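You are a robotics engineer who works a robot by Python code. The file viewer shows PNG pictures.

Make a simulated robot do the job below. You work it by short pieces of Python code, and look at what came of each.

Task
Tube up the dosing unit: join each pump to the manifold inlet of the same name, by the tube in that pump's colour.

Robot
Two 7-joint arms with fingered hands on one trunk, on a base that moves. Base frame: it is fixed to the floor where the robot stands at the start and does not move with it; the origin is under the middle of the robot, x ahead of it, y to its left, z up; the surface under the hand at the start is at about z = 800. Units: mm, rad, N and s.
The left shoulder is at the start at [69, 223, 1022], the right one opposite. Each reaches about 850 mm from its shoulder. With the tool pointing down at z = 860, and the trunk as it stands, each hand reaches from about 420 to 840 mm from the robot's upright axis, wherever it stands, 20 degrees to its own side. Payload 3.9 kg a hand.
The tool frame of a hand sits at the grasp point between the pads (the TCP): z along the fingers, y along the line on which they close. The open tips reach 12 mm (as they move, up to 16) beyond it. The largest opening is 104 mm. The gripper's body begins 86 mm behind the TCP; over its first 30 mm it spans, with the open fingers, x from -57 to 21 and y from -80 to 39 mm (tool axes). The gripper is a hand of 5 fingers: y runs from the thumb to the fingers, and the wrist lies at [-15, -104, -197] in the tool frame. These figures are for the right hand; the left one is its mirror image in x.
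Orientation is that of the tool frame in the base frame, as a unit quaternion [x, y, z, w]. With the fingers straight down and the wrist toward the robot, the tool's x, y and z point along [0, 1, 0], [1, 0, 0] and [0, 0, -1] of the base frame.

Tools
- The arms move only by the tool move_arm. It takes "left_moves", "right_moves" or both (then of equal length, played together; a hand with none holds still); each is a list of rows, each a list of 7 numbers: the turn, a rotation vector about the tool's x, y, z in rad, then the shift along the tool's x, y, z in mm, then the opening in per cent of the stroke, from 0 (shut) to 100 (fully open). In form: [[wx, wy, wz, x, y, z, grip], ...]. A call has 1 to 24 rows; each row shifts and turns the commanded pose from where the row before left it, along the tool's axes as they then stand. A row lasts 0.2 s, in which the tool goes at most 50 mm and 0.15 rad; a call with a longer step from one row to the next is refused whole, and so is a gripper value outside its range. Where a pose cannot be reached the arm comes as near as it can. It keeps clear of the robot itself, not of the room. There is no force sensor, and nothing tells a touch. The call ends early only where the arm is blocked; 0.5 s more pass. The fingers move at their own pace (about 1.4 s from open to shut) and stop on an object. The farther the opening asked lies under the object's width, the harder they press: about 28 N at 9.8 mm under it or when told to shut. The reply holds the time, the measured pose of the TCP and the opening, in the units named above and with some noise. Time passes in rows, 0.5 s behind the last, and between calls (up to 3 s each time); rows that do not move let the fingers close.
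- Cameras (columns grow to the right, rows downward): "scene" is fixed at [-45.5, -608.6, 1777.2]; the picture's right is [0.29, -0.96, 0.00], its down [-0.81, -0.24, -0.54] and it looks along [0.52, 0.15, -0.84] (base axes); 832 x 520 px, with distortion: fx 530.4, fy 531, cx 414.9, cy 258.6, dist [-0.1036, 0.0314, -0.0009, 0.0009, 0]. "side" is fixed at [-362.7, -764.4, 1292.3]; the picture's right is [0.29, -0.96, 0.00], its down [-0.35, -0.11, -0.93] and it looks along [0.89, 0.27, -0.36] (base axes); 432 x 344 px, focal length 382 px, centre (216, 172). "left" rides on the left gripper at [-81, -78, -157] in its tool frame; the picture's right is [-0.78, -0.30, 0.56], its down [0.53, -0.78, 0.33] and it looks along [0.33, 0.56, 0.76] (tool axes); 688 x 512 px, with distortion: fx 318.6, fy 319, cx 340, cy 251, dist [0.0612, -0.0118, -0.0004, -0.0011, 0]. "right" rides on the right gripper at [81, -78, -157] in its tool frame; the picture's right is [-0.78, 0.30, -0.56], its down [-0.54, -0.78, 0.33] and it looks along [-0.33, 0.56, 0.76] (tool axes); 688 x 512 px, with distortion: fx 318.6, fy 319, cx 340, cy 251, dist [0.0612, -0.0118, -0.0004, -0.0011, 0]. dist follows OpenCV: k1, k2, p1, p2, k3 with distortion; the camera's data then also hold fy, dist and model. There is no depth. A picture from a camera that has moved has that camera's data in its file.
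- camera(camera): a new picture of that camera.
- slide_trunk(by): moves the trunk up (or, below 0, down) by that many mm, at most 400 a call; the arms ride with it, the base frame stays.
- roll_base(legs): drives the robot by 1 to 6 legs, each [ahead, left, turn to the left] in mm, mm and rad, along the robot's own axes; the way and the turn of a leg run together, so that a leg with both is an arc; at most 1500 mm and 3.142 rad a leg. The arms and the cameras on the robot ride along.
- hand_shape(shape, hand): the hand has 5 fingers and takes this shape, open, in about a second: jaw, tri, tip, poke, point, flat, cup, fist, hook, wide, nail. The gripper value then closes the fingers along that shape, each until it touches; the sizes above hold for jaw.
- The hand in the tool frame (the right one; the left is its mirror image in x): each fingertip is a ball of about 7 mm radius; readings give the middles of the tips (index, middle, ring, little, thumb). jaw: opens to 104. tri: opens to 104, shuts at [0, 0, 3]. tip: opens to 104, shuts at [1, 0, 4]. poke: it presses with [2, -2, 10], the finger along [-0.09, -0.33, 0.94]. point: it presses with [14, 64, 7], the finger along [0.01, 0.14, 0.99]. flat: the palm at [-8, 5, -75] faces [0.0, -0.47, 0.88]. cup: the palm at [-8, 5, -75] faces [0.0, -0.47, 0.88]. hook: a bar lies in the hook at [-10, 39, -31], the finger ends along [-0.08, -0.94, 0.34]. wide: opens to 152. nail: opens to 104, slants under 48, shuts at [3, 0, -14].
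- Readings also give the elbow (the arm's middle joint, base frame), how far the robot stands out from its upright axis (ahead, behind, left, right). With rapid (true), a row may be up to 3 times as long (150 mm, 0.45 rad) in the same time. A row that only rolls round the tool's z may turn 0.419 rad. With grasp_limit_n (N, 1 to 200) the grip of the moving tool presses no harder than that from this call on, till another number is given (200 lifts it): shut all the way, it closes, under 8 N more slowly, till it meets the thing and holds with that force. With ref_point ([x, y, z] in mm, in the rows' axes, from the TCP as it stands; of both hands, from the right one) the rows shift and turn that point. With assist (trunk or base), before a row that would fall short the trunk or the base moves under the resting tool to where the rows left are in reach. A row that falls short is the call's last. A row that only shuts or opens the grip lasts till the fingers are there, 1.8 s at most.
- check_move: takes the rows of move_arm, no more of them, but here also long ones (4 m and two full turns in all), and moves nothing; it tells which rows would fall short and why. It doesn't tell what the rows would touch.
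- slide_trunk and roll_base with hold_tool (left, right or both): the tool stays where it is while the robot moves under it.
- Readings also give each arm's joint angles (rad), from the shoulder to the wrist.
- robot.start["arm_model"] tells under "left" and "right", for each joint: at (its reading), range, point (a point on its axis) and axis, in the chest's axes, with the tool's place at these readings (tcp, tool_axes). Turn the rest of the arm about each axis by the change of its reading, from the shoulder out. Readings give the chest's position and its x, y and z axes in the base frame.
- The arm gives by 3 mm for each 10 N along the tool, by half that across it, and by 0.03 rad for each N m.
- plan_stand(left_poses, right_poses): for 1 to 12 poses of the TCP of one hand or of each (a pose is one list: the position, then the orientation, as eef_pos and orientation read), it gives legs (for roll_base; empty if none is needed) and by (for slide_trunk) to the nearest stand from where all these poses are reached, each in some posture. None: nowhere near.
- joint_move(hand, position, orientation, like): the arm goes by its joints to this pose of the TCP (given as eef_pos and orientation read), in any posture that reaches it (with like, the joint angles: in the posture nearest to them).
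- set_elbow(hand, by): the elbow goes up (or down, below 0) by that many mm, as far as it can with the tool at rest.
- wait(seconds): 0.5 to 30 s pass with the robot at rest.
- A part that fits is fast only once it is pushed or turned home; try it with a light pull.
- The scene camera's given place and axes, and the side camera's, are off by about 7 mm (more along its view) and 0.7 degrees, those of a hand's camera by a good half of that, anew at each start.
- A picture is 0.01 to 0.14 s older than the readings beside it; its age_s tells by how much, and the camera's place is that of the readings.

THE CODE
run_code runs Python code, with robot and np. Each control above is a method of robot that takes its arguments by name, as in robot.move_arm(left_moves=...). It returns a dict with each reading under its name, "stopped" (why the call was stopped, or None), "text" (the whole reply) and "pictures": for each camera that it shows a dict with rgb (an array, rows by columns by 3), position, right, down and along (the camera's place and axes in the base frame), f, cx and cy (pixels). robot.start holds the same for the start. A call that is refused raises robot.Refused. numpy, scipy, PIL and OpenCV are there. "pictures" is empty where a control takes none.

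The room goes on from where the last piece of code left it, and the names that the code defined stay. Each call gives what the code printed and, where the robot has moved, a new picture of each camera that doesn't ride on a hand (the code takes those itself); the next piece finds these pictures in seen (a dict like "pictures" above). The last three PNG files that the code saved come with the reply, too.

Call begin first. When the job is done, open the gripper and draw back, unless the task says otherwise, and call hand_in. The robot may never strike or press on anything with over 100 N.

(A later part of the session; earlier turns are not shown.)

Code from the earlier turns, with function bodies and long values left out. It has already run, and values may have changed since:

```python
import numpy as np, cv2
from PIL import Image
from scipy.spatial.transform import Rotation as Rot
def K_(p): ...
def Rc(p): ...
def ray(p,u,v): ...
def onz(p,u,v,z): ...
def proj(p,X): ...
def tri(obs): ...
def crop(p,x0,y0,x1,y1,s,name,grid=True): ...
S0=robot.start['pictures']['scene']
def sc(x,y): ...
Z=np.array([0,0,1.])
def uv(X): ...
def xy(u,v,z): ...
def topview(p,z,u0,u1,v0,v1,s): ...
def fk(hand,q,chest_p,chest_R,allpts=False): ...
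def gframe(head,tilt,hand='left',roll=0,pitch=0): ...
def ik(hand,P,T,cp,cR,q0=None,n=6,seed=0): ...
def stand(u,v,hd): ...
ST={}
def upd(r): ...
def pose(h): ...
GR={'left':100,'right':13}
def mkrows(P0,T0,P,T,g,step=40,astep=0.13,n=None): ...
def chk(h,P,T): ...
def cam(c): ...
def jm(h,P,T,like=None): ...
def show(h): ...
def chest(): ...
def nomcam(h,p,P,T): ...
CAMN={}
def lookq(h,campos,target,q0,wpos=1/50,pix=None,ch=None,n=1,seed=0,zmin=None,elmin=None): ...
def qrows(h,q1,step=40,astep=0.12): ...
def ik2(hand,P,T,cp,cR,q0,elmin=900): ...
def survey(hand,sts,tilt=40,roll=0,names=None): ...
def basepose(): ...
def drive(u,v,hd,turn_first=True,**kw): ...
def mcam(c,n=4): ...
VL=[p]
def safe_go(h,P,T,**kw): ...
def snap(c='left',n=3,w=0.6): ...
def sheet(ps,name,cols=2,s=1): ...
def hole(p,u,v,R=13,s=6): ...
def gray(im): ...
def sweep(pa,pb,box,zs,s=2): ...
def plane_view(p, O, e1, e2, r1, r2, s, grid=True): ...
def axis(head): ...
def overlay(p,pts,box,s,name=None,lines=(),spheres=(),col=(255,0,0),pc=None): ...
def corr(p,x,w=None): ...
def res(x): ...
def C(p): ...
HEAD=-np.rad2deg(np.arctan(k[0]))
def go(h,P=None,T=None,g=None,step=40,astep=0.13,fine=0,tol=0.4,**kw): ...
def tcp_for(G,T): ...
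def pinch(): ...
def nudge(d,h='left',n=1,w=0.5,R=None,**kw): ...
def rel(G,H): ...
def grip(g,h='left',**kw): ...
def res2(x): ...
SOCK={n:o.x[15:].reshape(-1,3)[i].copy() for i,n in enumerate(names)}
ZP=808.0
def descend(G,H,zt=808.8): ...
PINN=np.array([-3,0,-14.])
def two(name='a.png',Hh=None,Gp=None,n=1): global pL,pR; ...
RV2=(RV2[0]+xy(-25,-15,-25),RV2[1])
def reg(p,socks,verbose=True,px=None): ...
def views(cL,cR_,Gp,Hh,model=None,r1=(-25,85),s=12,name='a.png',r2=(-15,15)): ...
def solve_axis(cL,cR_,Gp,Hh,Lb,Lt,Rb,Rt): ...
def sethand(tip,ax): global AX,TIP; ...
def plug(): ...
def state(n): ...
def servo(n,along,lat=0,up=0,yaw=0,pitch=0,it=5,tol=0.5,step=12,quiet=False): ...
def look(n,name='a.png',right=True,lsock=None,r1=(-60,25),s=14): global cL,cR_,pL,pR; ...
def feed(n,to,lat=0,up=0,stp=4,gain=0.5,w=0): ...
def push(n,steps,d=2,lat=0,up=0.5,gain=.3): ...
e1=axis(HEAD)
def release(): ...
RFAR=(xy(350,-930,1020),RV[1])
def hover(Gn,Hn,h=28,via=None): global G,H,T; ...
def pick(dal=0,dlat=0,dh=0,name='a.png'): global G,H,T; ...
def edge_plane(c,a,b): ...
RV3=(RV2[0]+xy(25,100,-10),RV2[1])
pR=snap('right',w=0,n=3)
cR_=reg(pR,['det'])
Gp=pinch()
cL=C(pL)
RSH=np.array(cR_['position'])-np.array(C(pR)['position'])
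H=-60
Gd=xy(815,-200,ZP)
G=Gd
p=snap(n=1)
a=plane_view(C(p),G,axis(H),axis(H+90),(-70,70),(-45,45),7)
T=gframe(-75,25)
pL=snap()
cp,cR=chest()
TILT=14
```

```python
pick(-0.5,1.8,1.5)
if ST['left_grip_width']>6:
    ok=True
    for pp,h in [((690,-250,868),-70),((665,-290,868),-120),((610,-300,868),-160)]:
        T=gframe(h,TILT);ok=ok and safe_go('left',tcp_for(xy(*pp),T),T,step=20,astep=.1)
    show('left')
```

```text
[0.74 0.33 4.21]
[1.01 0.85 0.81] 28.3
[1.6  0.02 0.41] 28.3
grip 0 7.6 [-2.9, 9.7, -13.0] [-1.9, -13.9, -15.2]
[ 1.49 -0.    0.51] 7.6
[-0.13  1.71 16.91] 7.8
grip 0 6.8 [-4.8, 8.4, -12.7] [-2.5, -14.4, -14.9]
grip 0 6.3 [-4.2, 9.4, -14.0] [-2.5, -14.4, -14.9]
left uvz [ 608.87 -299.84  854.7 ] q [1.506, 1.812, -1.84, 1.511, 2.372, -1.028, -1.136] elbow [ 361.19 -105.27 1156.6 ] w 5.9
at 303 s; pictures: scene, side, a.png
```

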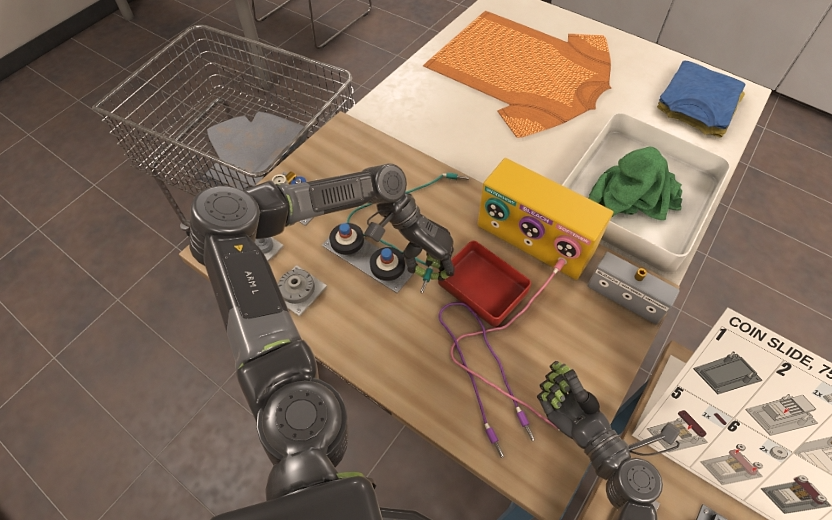

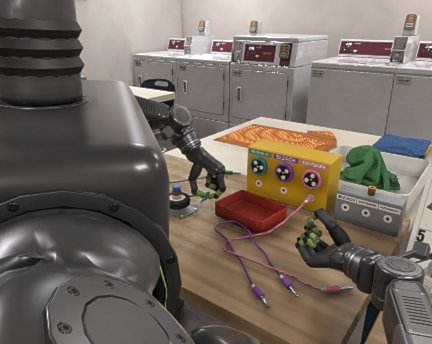

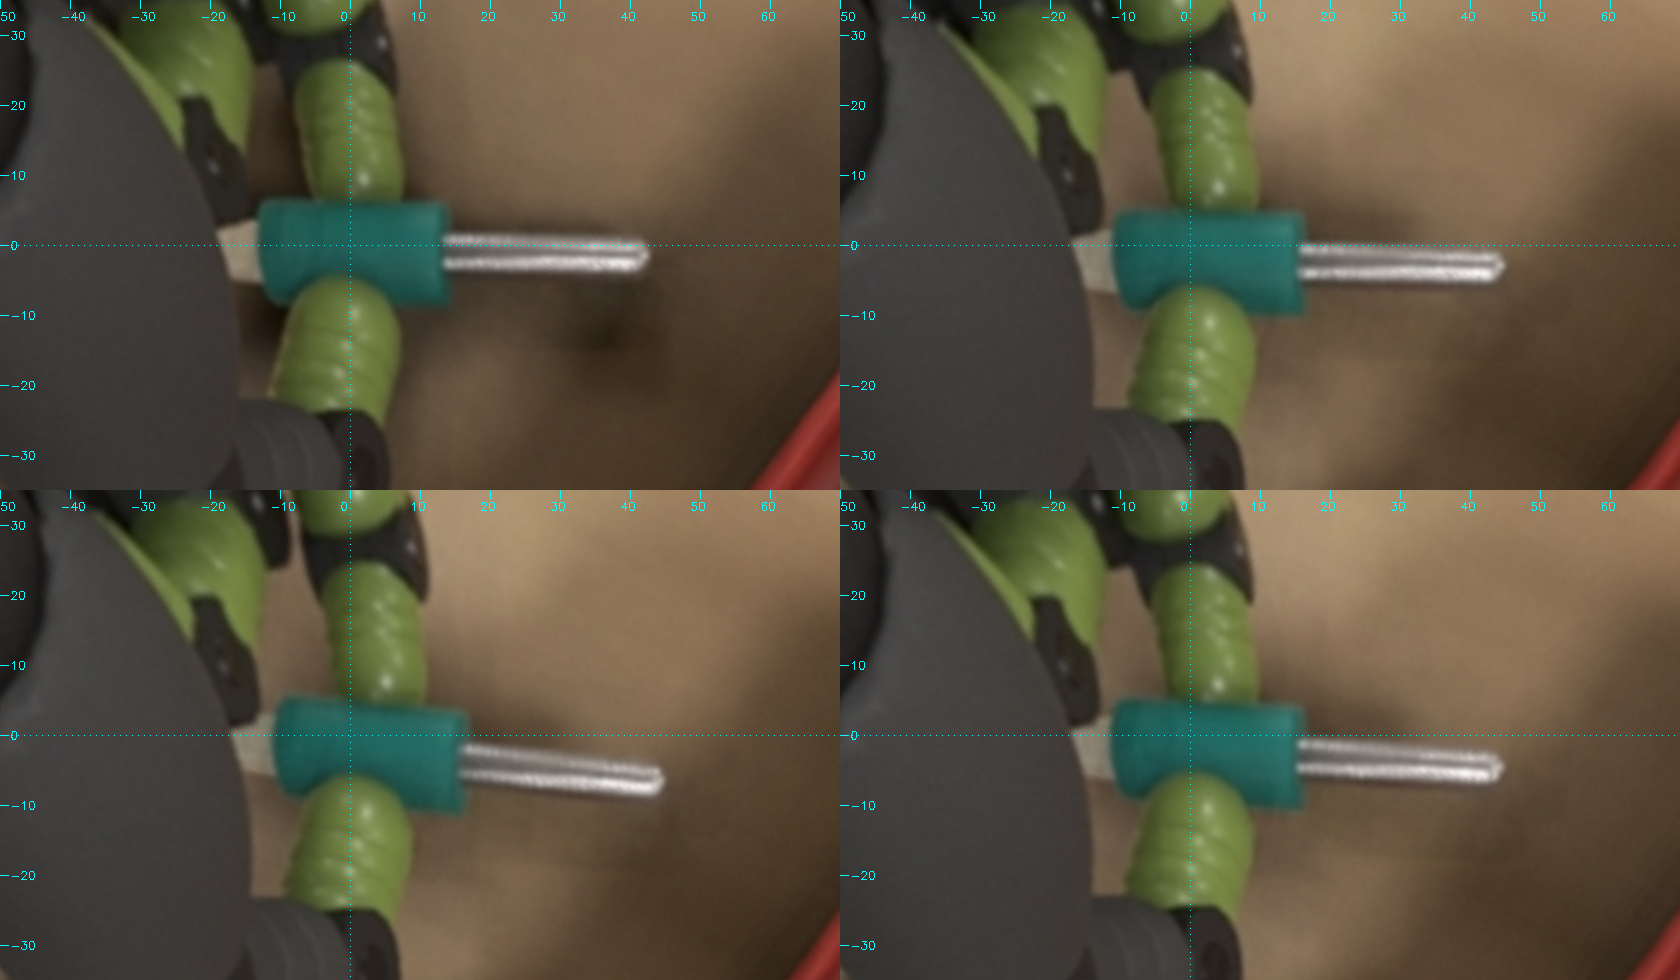

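```python
crop(seen['scene'],300,140,540,320,5,'a.png')
pL=snap();Image.fromarray(pL['rgb']).save('b.png')
print(uv(onz(S0,452,176,808)),uv(onz(S0,469,179,808)),ST['left_grip_width'])
```

```text
[ 903.9  -172.29  808.  ] [ 919.49 -211.    808.  ] 5.9
at 303 s; pictures: scene, side, a.png, b.png
```

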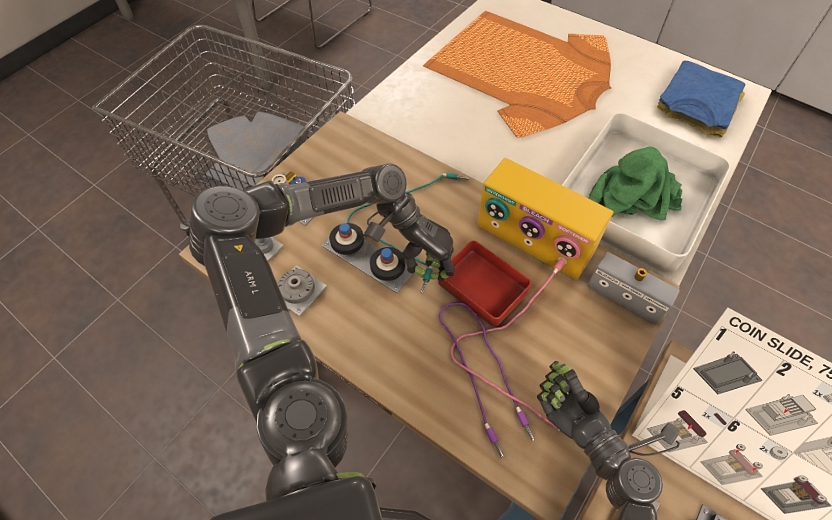

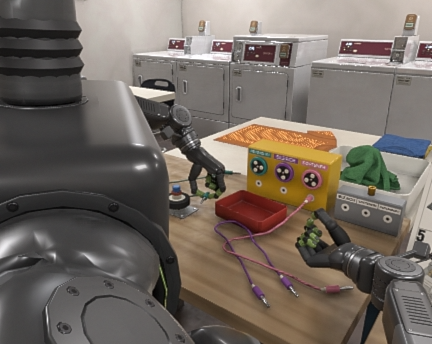

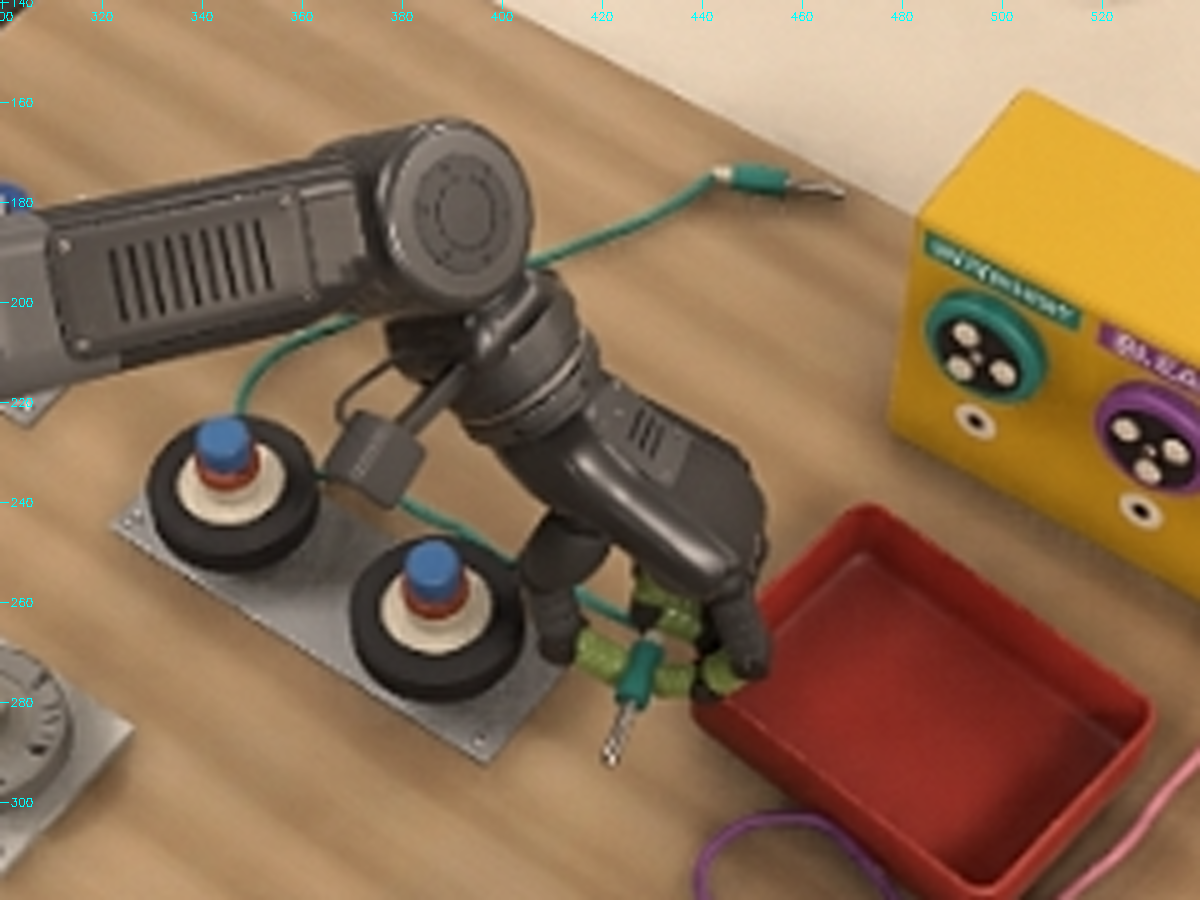

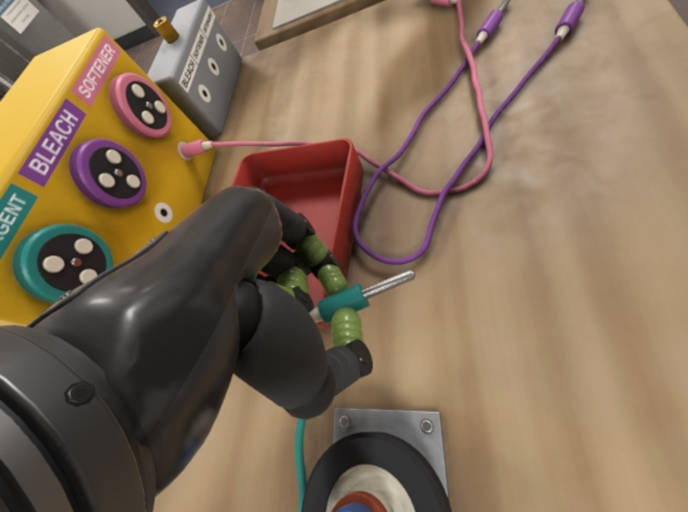

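```python
safe_go('right',xy(440,-720,960),RV2[1]);safe_go('right',*RFAR)
ok=True
for pp,h in [((650,-320,900),-115),((670,-400,930),-70)]:
    T=gframe(h,TILT);ok=ok and safe_go('left',tcp_for(xy(*pp),T),T,step=20,astep=.1)
show('left')
```

```text
left uvz [ 670.03 -399.42  915.4 ] q [1.223, 1.696, -1.379, 2.101, 0.827, -1.138, 1.737] elbow [ 392.3  -125.28 1166.7 ] w 6.2
at 312 s; pictures: scene, side
```

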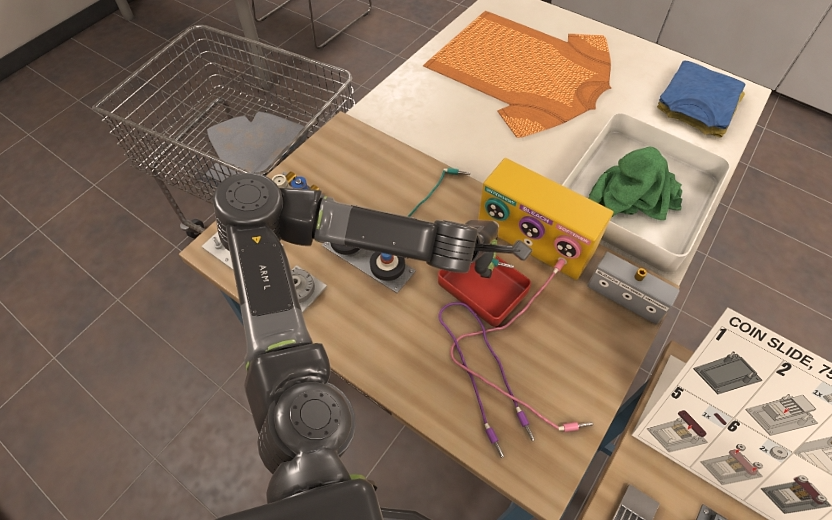

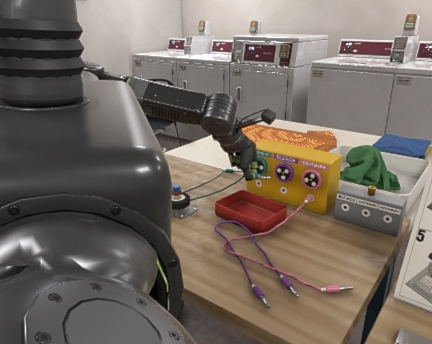

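```python
ims=[]
for pp,h,ro in [((665,-500,930),-50,-5),((670,-590,920),-30,-15)]:
    T=gframe(h,TILT+4,roll=ro);ok=ok and safe_go('left',tcp_for(xy(*pp),T),T,step=20,astep=.1)
    ims.append(crop(cam('scene'),340,130,680,360,2.5,None))
show('left');sheet(ims,'a.png')
```

```text
left uvz [ 667.61 -593.94  906.1 ] q [1.302, 0.988, -1.278, 1.791, 0.949, -1.773, 2.566] elbow [ 514.06 -305.66 1098.4 ] w 6.1
at 315 s; pictures: scene, side, a.png
```

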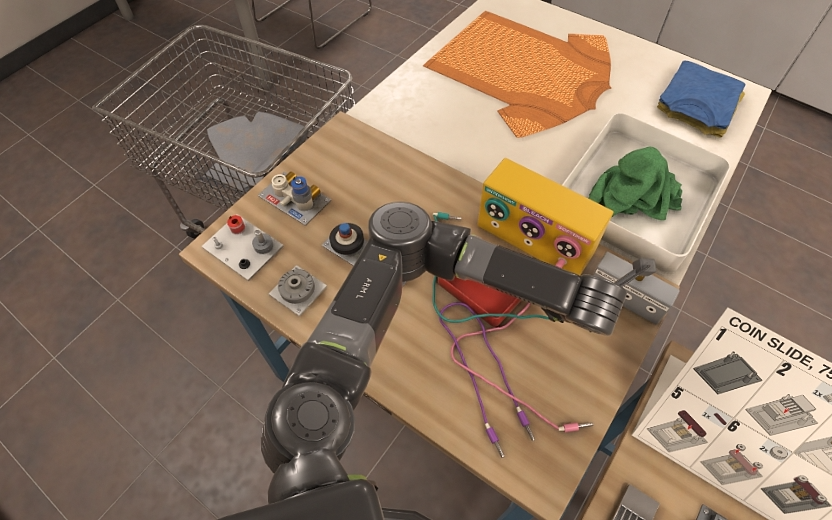

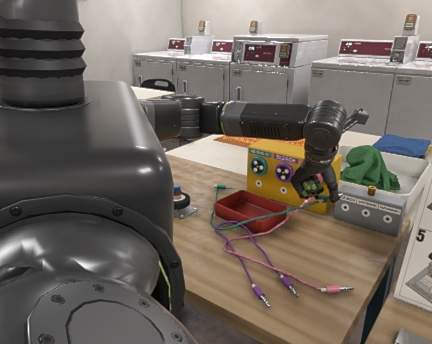

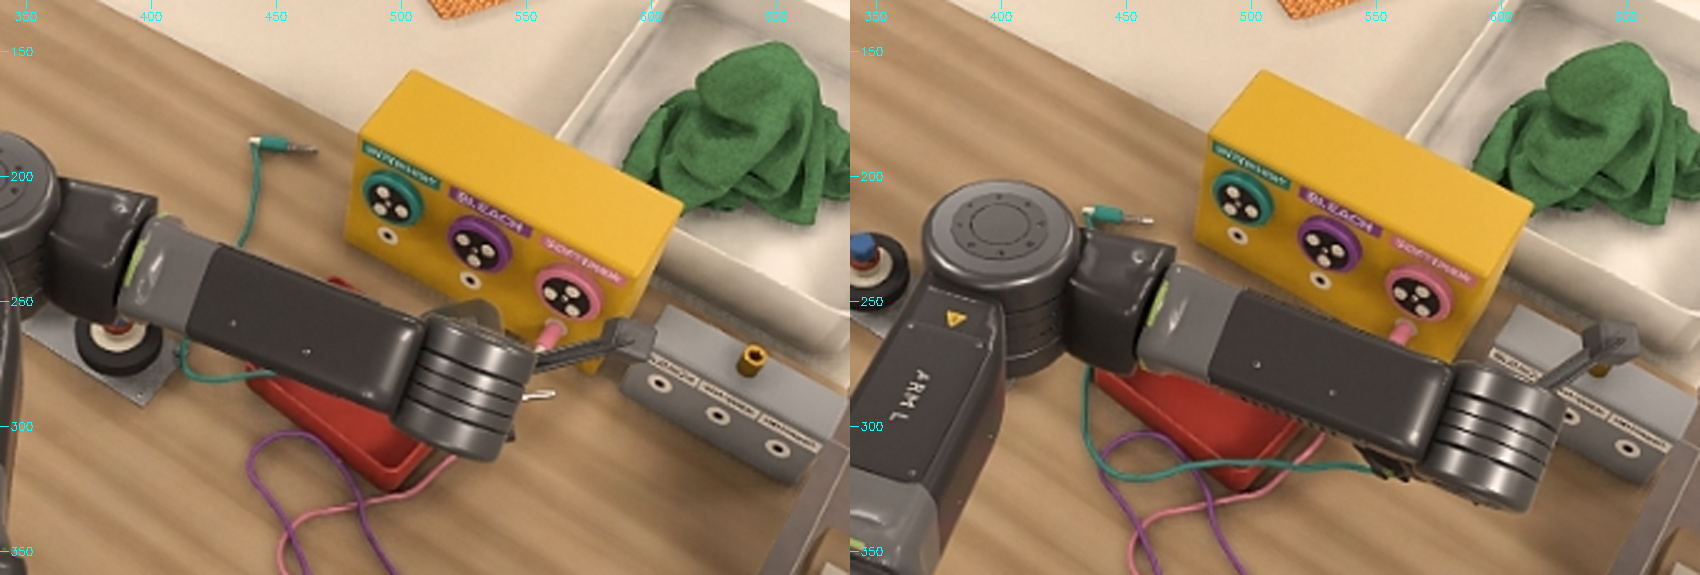

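```python
for pp,h,ro in [((690,-460,915),-15,-5),((725,-360,900),-5,0)]:
    T=gframe(h,TILT,roll=ro);ok=ok and safe_go('left',tcp_for(xy(*pp),T),T,step=20,astep=.1)
H=HEAD;T=gframe(H,10,roll=2)
ok=ok and safe_go('left',tcp_for(SOCK['det']-75*axis(H)+Z*28,T),T,step=20,astep=.1);show('left')
safe_go('right',xy(440,-720,960),RV2[1]);safe_go('right',*RV3)
def measure(rs,ls=None,Hh=None):
    global pL,pR,cL,cR_,Gp,RSH,HM
    upd(robot.wait(seconds=.5));pL=snap(w=0,n=2);pR=snap('right',w=0,n=3)
    cL=reg(pL,ls) if ls else C(pL);cR_=reg(pR,rs);Gp=pinch();RSH=np.array(cR_['position'])-np.array(C(pR)['position']);HM=H if Hh is None else Hh
    views(cL,cR_,Gp,HM);Image.fromarray(np.hstack([pL['rgb'],pR['rgb']])).save('b.png')
measure(['det'])
```

```text
left uvz [ 735.37 -335.43  856.  ] q [1.218, 1.244, -1.381, 1.478, 0.909, -1.808, 2.499] elbow [ 484.7  -226.27 1108.9 ] w 6.1
right det px err [-0.35  0.05] shift [-0.29  0.08 -0.42] area 10.2
at 325 s; pictures: scene, side, a.png, b.png
```

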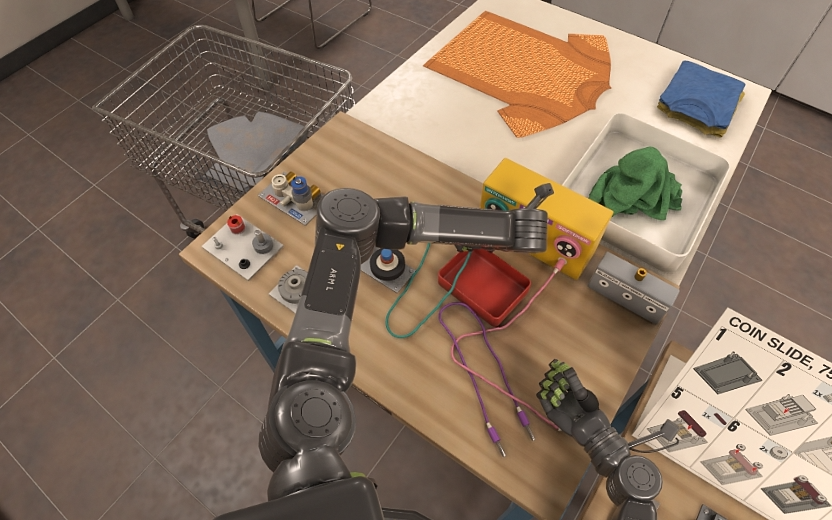

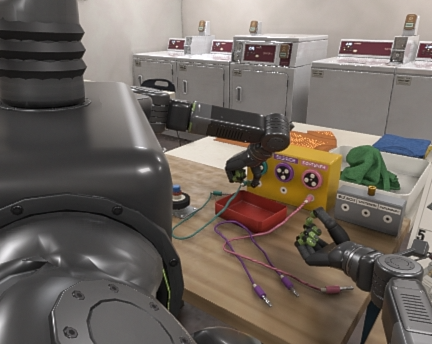

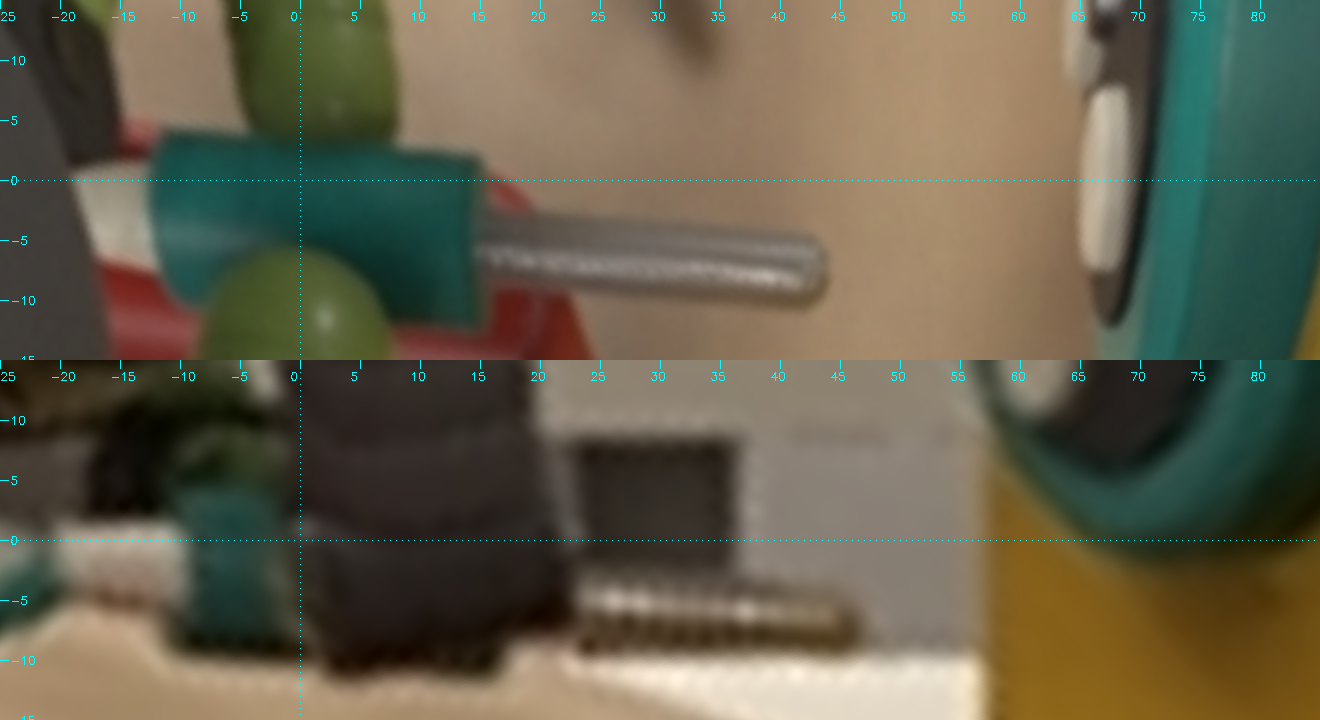

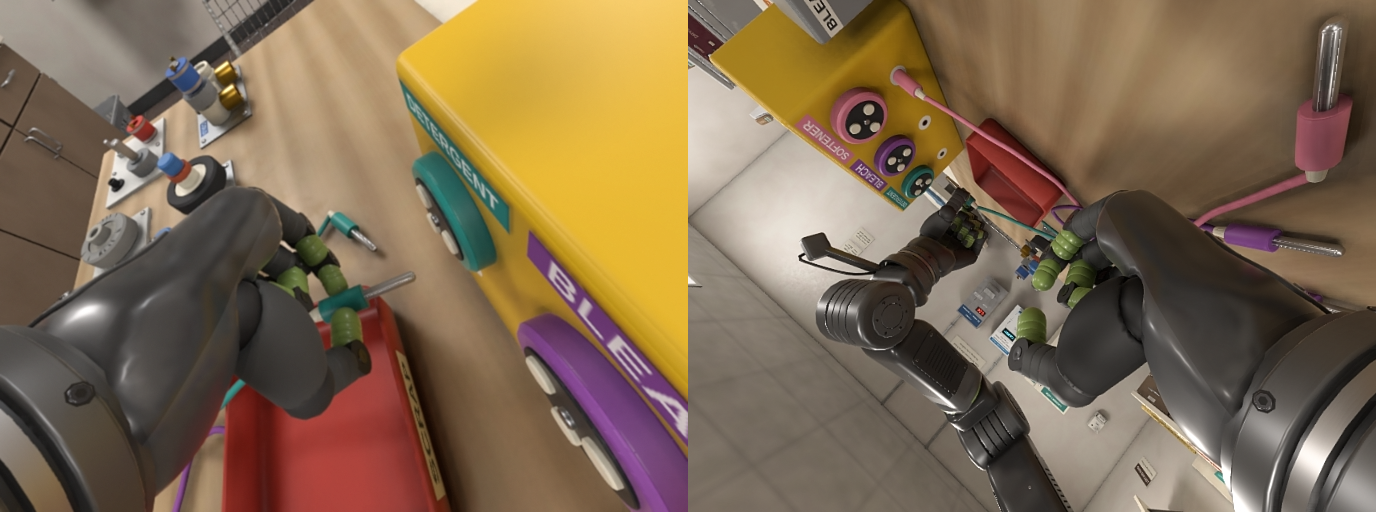

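```python
tip,ax=solve_axis(cL,cR_,Gp,HM,(13,-5.1),(44,-7.8),(-6,-2.2),(44,-7.2));sethand(tip,ax);print(state('det'))
i0=views(cL,cR_,Gp,HM,(tip,ax),name=None,s=10,r1=(-25,65))
servo('det',-8,up=8,pitch=-8,it=1)
servo('det',-3.5,up=1.2,pitch=-8,it=3)
i1=look('det',None,right=['det'],r1=(-75,15),s=10);show('left')
sheet([i0[0],i1[0],i0[1],i1[1]],'a.png')
```

```text
TIP [-45.    -4.67   0.06] AX [-0.963, -0.042, 0.265]
[-31.79  -3.08  22.8   -2.28  -5.48]
  servo [-9.12  0.87  7.39  0.16 -8.18]
  servo [-1.24 -0.99  2.57  0.18 -8.2 ]
  servo [-3.25 -0.43  0.78  0.16 -8.06]
  servo [-3.19 -0.62  0.88  0.16 -8.06]
right det px err [-0.28  0.18] shift [-0.16 -0.01 -0.5 ] area 11.6
left uvz [ 764.5  -335.54  836.3 ] q [1.222, 1.134, -1.375, 1.248, 0.904, -1.78, 2.407] elbow [ 500.21 -257.68 1095.7 ] w 5.8
at 329 s; pictures: scene, side, a.png
```

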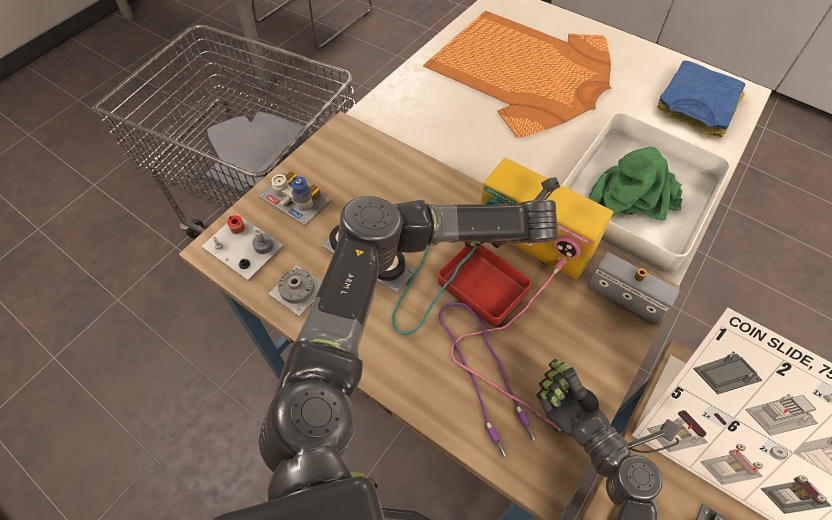

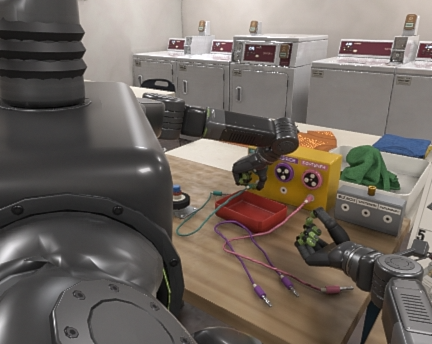

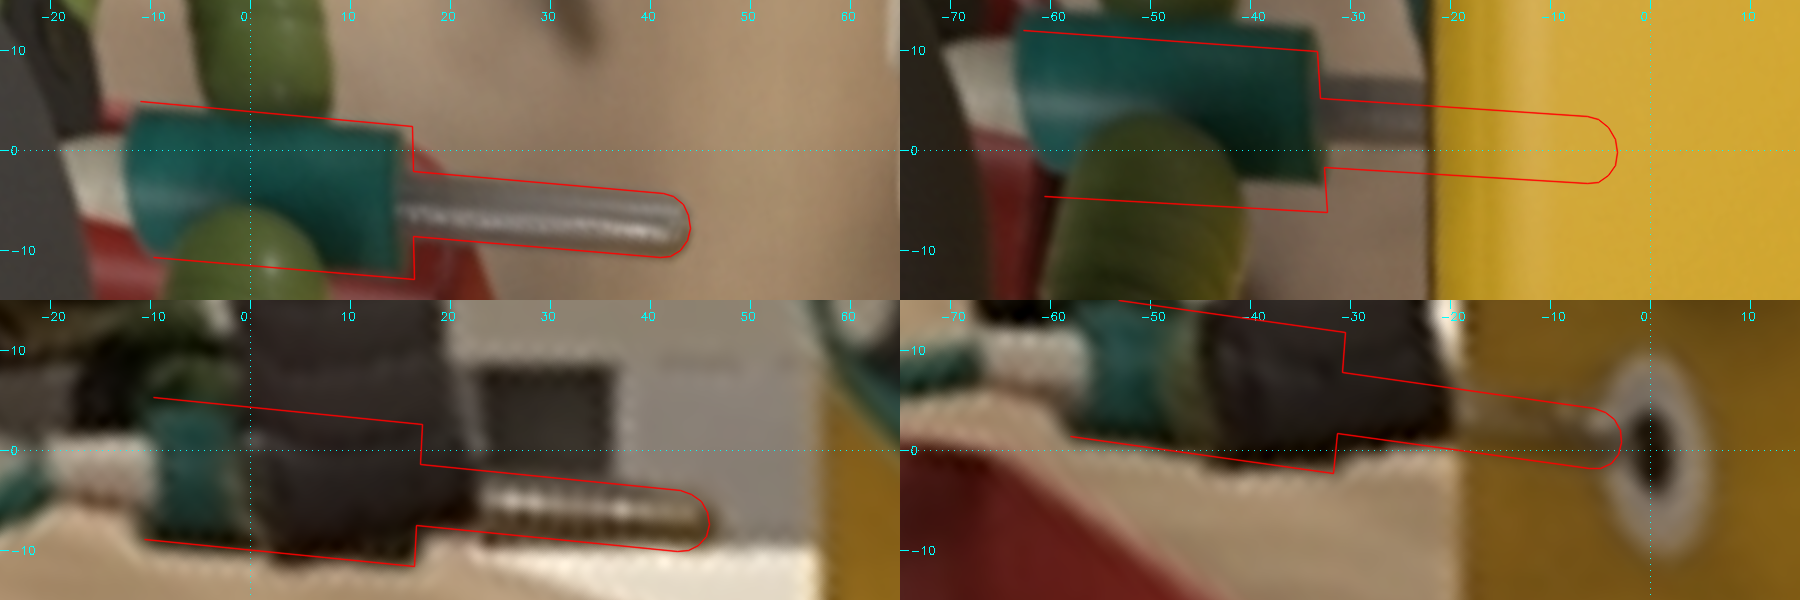

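```python
def campose(p):
    c,Rk=CAMN[p['c']];T_=Rc(p)@Rk.T;u_,s_,vt=np.linalg.svd(T_);T_=u_@vt
    return np.array(p['position'])-T_@c,T_
P_,T_=campose(pL);print('from picture',uv(P_+T_@TIP-SOCK['det']),'from ST',uv(plug()[0]-SOCK['det']))
for i in range(6):
    upd(robot.wait(seconds=.5));p=snap(w=0,n=1);P_,T_=campose(p);print(state('det'),uv(P_+T_@TIP-SOCK['det']),ST['left_fingertips'][0],ST['left_fingertips'][4])
look('det',right=['det'],r1=(-75,15),s=14);
```

```text
from picture [-1.54 -0.37  0.67] from ST [-3.2  -0.55  0.88]
[-3.22 -0.53  0.88  0.16 -8.06] [-1.54 -0.37  0.67] [-4.3, 8.9, -13.6] [-2.6, -13.2, -14.6]
[-3.22 -0.53  0.88  0.16 -8.06] [-1.58 -0.28  0.68] [-4.3, 8.9, -13.6] [-2.6, -13.2, -14.6]
[-3.22 -0.53  0.88  0.16 -8.06] [-1.58 -0.28  0.68] [-4.3, 8.9, -13.6] [-2.6, -13.2, -14.6]
[-3.22 -0.53  0.88  0.16 -8.06] [-1.58 -0.28  0.68] [-4.3, 8.9, -13.6] [-2.6, -13.2, -14.6]
[-3.22 -0.53  0.88  0.16 -8.06] [-1.58 -0.28  0.68] [-4.3, 8.9, -13.6] [-2.6, -13.2, -14.6]
[-3.22 -0.53  0.88  0.16 -8.06] [-1.58 -0.28  0.68] [-4.3, 8.9, -13.6] [-2.6, -13.2, -14.6]
right det px err [-0.25  0.17] shift [-0.16 -0.   -0.48] area 11.4
at 332 s; pictures: scene, side, a.png
```

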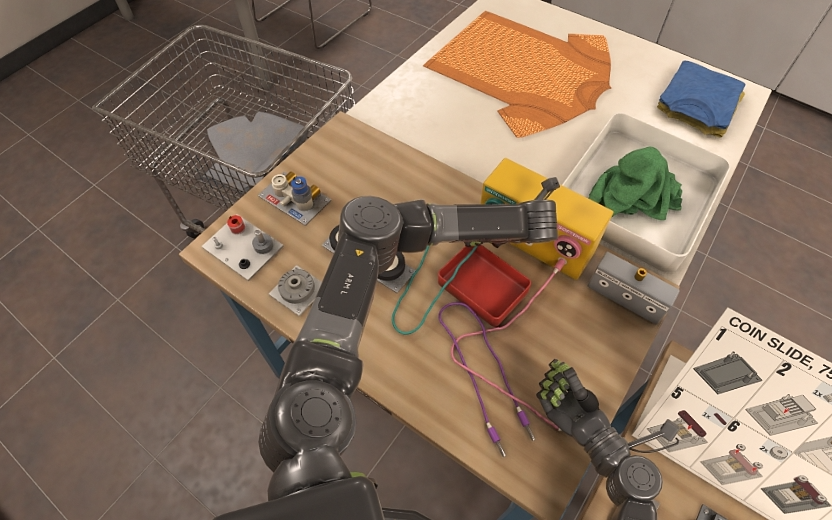

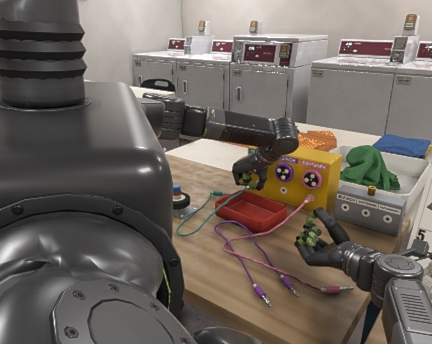

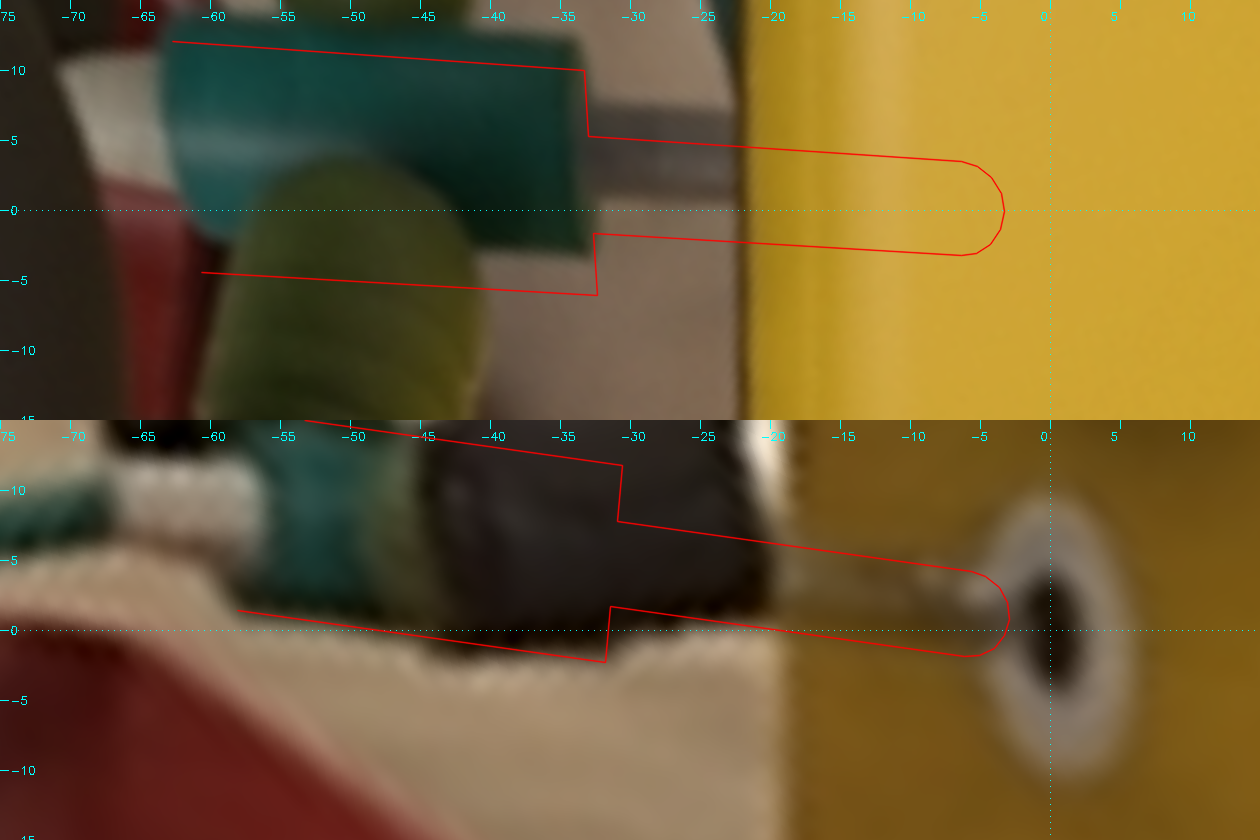

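```python
A=[]
for p in VL+[pL]:
    c=p['T'].T@(np.array(p['position'])-p['P']);w=Rot.from_matrix(p['T'].T@Rc(p)@CAMN['left'][1].T).as_rotvec()
    cp,cR=chest();A.append(np.r_[c,np.rad2deg(w)])
print(np.array(A));print(np.std(A,0),np.mean(A,0))
```

```text
[[ -81.61  -77.49 -156.31   -0.02   -0.23    0.05]
 [ -81.68  -78.9  -155.71   -0.04   -0.09    0.01]
 [ -81.26  -78.4  -155.11    0.01   -0.02    0.06]
 [ -80.7   -78.26 -155.57    0.06    0.      0.06]
 [ -79.66  -78.35 -156.45    0.08   -0.23   -0.15]
 [ -81.49  -79.27 -156.52   -0.05   -0.2     0.05]
 [ -81.07  -79.06 -156.91   -0.09    0.02   -0.  ]
 [ -81.35  -78.18 -156.43    0.01   -0.14    0.  ]
 [ -80.38  -76.48 -155.82   -0.02   -0.03    0.06]
 [ -80.48  -78.26 -156.73   -0.08   -0.08    0.02]
 [ -82.46  -77.66 -156.77    0.03   -0.03    0.05]
 [ -81.76  -77.21 -155.61   -0.15    0.03    0.05]
 [ -82.74  -76.73 -157.12    0.     -0.06   -0.08]]
[0.81 0.83 0.59 0.06 0.09 0.06] [ -81.28  -78.02 -156.24   -0.02   -0.08    0.01]
at 332 s; pictures: none, as the robot has not moved
```

```python
CAMN['left']=(np.mean(A,0)[:3],CAMN['left'][1])
def cpose():
    p=cam('left');p['c']='left';return campose(p)
def sethand(tip,ax,p=None):
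    global TIP,AX
    P,T_=campose(pL if p is None else p);TIP=T_.T@(tip-P);AX=T_.T@ax;print('TIP',TIP,'AX',np.round(AX,3).tolist())
def plug(p=None):
    P,T_=cpose() if p is None else campose(p);return P+T_@TIP,T_@AX
def servo(n,along,lat=0,up=0,yaw=0,pitch=0,it=3,tol=0.6,step=12,quiet=False):
    e1,e2=axis(HEAD),axis(HEAD+90);tgt=SOCK[n]+along*e1+lat*e2+up*Z
    ad=axis(HEAD+yaw)*np.cos(np.deg2rad(pitch))+Z*np.sin(np.deg2rad(pitch))
    for i in range(it):
        P,T_=cpose();t,a=P+T_@TIP,T_@AX;err=tgt-t;w=np.cross(a,ad)
        if np.hypot(err@e2,err[2])<tol and abs(err@e1)<1.5 and np.linalg.norm(w)<0.015: break
        g=1 if (np.linalg.norm(err)>3 or i==0) else 0.7
        if np.linalg.norm(w)<0.01: w=w*0
        T1=Rot.from_rotvec(w).as_matrix()@T_;P1=t+g*err-T1@TIP
        r=upd(robot.move_arm(left_moves=mkrows(P,T_,P1,T1,GR['left'],step=step,astep=.06)));upd(robot.wait(seconds=.5))
        if not quiet: print('  servo',state(n))
        if r.get('stopped'): break
def look(n,name='a.png',right=True,lsock=None,r1=(-60,25),s=14,r2=(-15,15)):
    global pL,pR,cL,cR_
    pL=snap(w=0,n=2);cL=C(pL) if not lsock else reg(pL,lsock);cR_=None
    if right: pR=snap('right',w=0,n=3);cR_=C(pR) if right is True else reg(pR,right)
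    if right is True: cR_['position']=cR_['position']+RSH
    return views(cL,cR_,SOCK[n],HEAD,plug(pL),r1=r1,s=s,name=name,r2=r2)
# refit from the last pictures: tip along is 28.5 ahead of the body front
tip,ax=solve_axis(cL,cR_,SOCK['det'],HEAD,(-48,5.2),(-3.8,2.75),(-58,8.4),(-3,1.2));sethand(tip,ax);print(state('det'))
servo('det',-3,up=0.7,pitch=-8,it=3)
look('det',right=['det'],r1=(-75,15),s=14);
```

```text
TIP [-43.13  -3.12   0.84] AX [-0.966, -0.036, 0.257]
[-3.69  2.25  1.02  0.54 -7.52]
  servo [-3.92 -1.37  2.02 -0.17 -8.08]
  servo [-3.35 -1.4  -1.35 -0.07 -8.06]
  servo [-3.49  0.17  0.36 -0.17 -8.15]
right det px err [0.63 1.18] shift [ 1.47 -0.94 -0.65] area 16.3
at 335 s; pictures: scene, side, a.png
```

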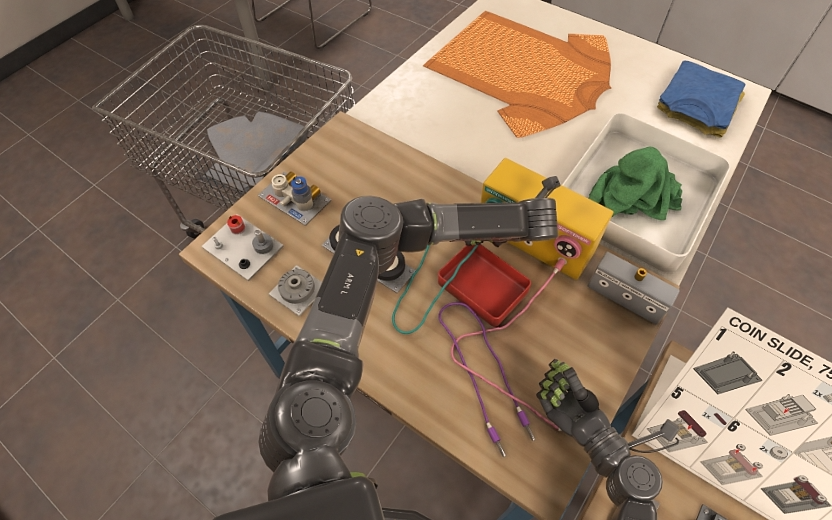

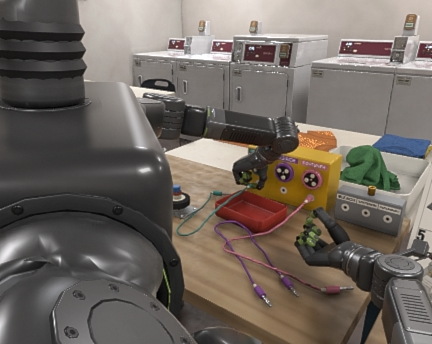

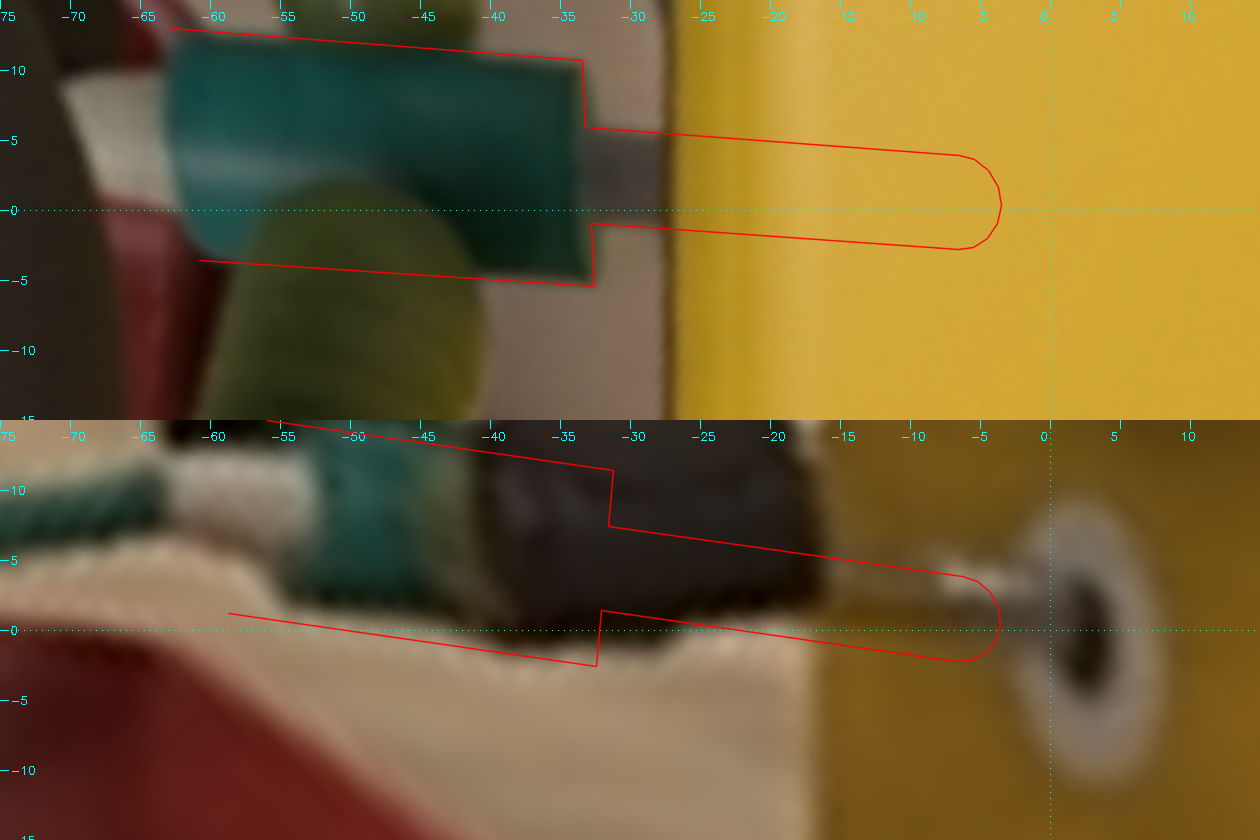

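```python
def cpose():
    p=cam('left');p['c']='left';P,T_=campose(p);return (P+pose('left')[0])/2,T_
def look(n,name='a.png',right=True,lsock=None,r1=(-60,25),s=14,r2=(-15,15)):
    global pL,pR,cL,cR_
    pL=snap(w=0,n=2);cL=C(pL) if not lsock else reg(pL,lsock);cR_=None
    if not lsock: cL['position']=cL['position']+(pose('left')[0]-campose(pL)[0])/2
    if right: pR=snap('right',w=0,n=3);cR_=C(pR) if right is True else reg(pR,right)
    if right is True: cR_['position']=cR_['position']+RSH
    return views(cL,cR_,SOCK[n],HEAD,plug(),r1=r1,s=s,name=name,r2=r2)
print(state('det'))
look('det',right=['ble'],r1=(-75,15),s=14);
```

```text
[-2.83  0.56  0.43 -0.17 -8.15]
right ble px err [-0.28 -0.19] shift [-0.33  0.19 -0.15] area 18.4
at 335 s; pictures: a.png
```

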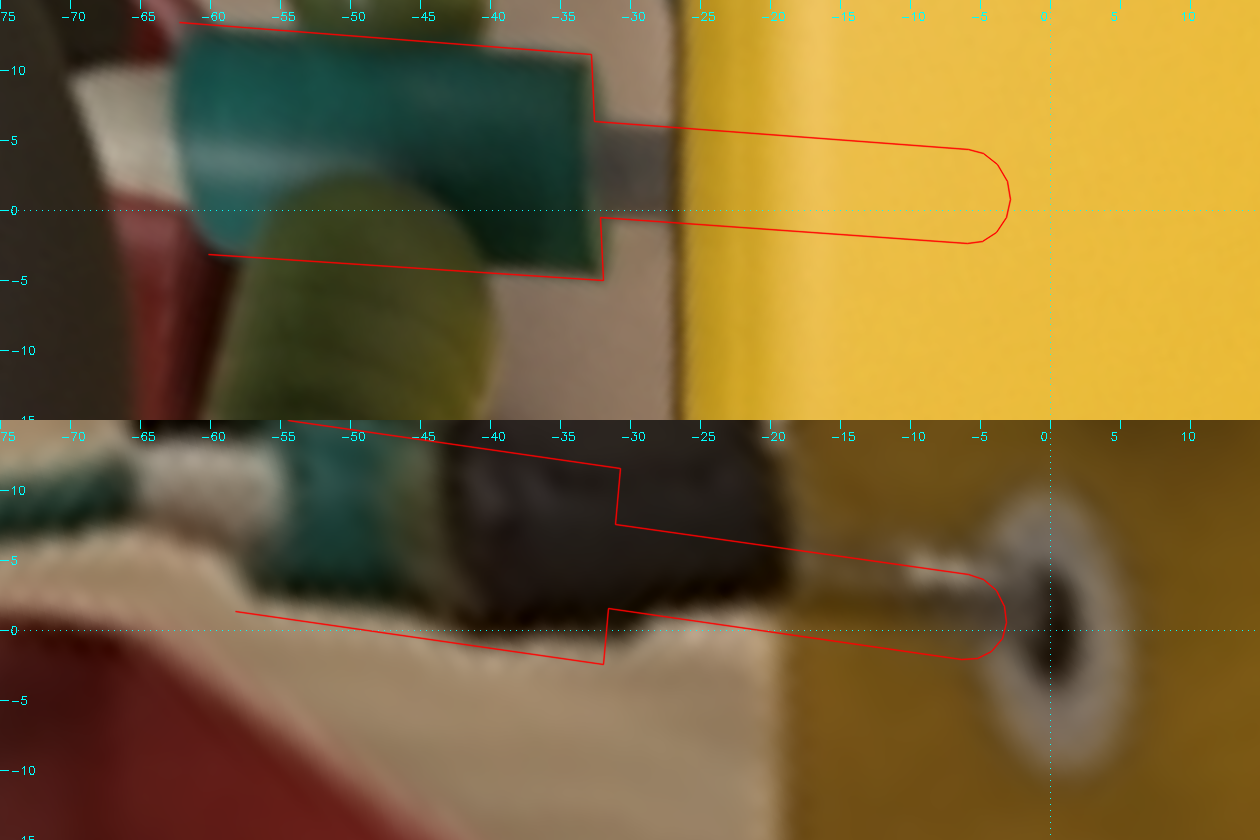

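```python
nudge(-1.6*Z-0.5*e1);print(state('det'))
look('det',right=['ble'],r1=(-75,15),s=14);
```

```text
[-3.51  0.38 -1.37 -0.05 -8.22]
right ble px err [-0.27 -0.2 ] shift [-0.33  0.2  -0.1 ] area 18.3
at 336 s; pictures: scene, side, a.png
```

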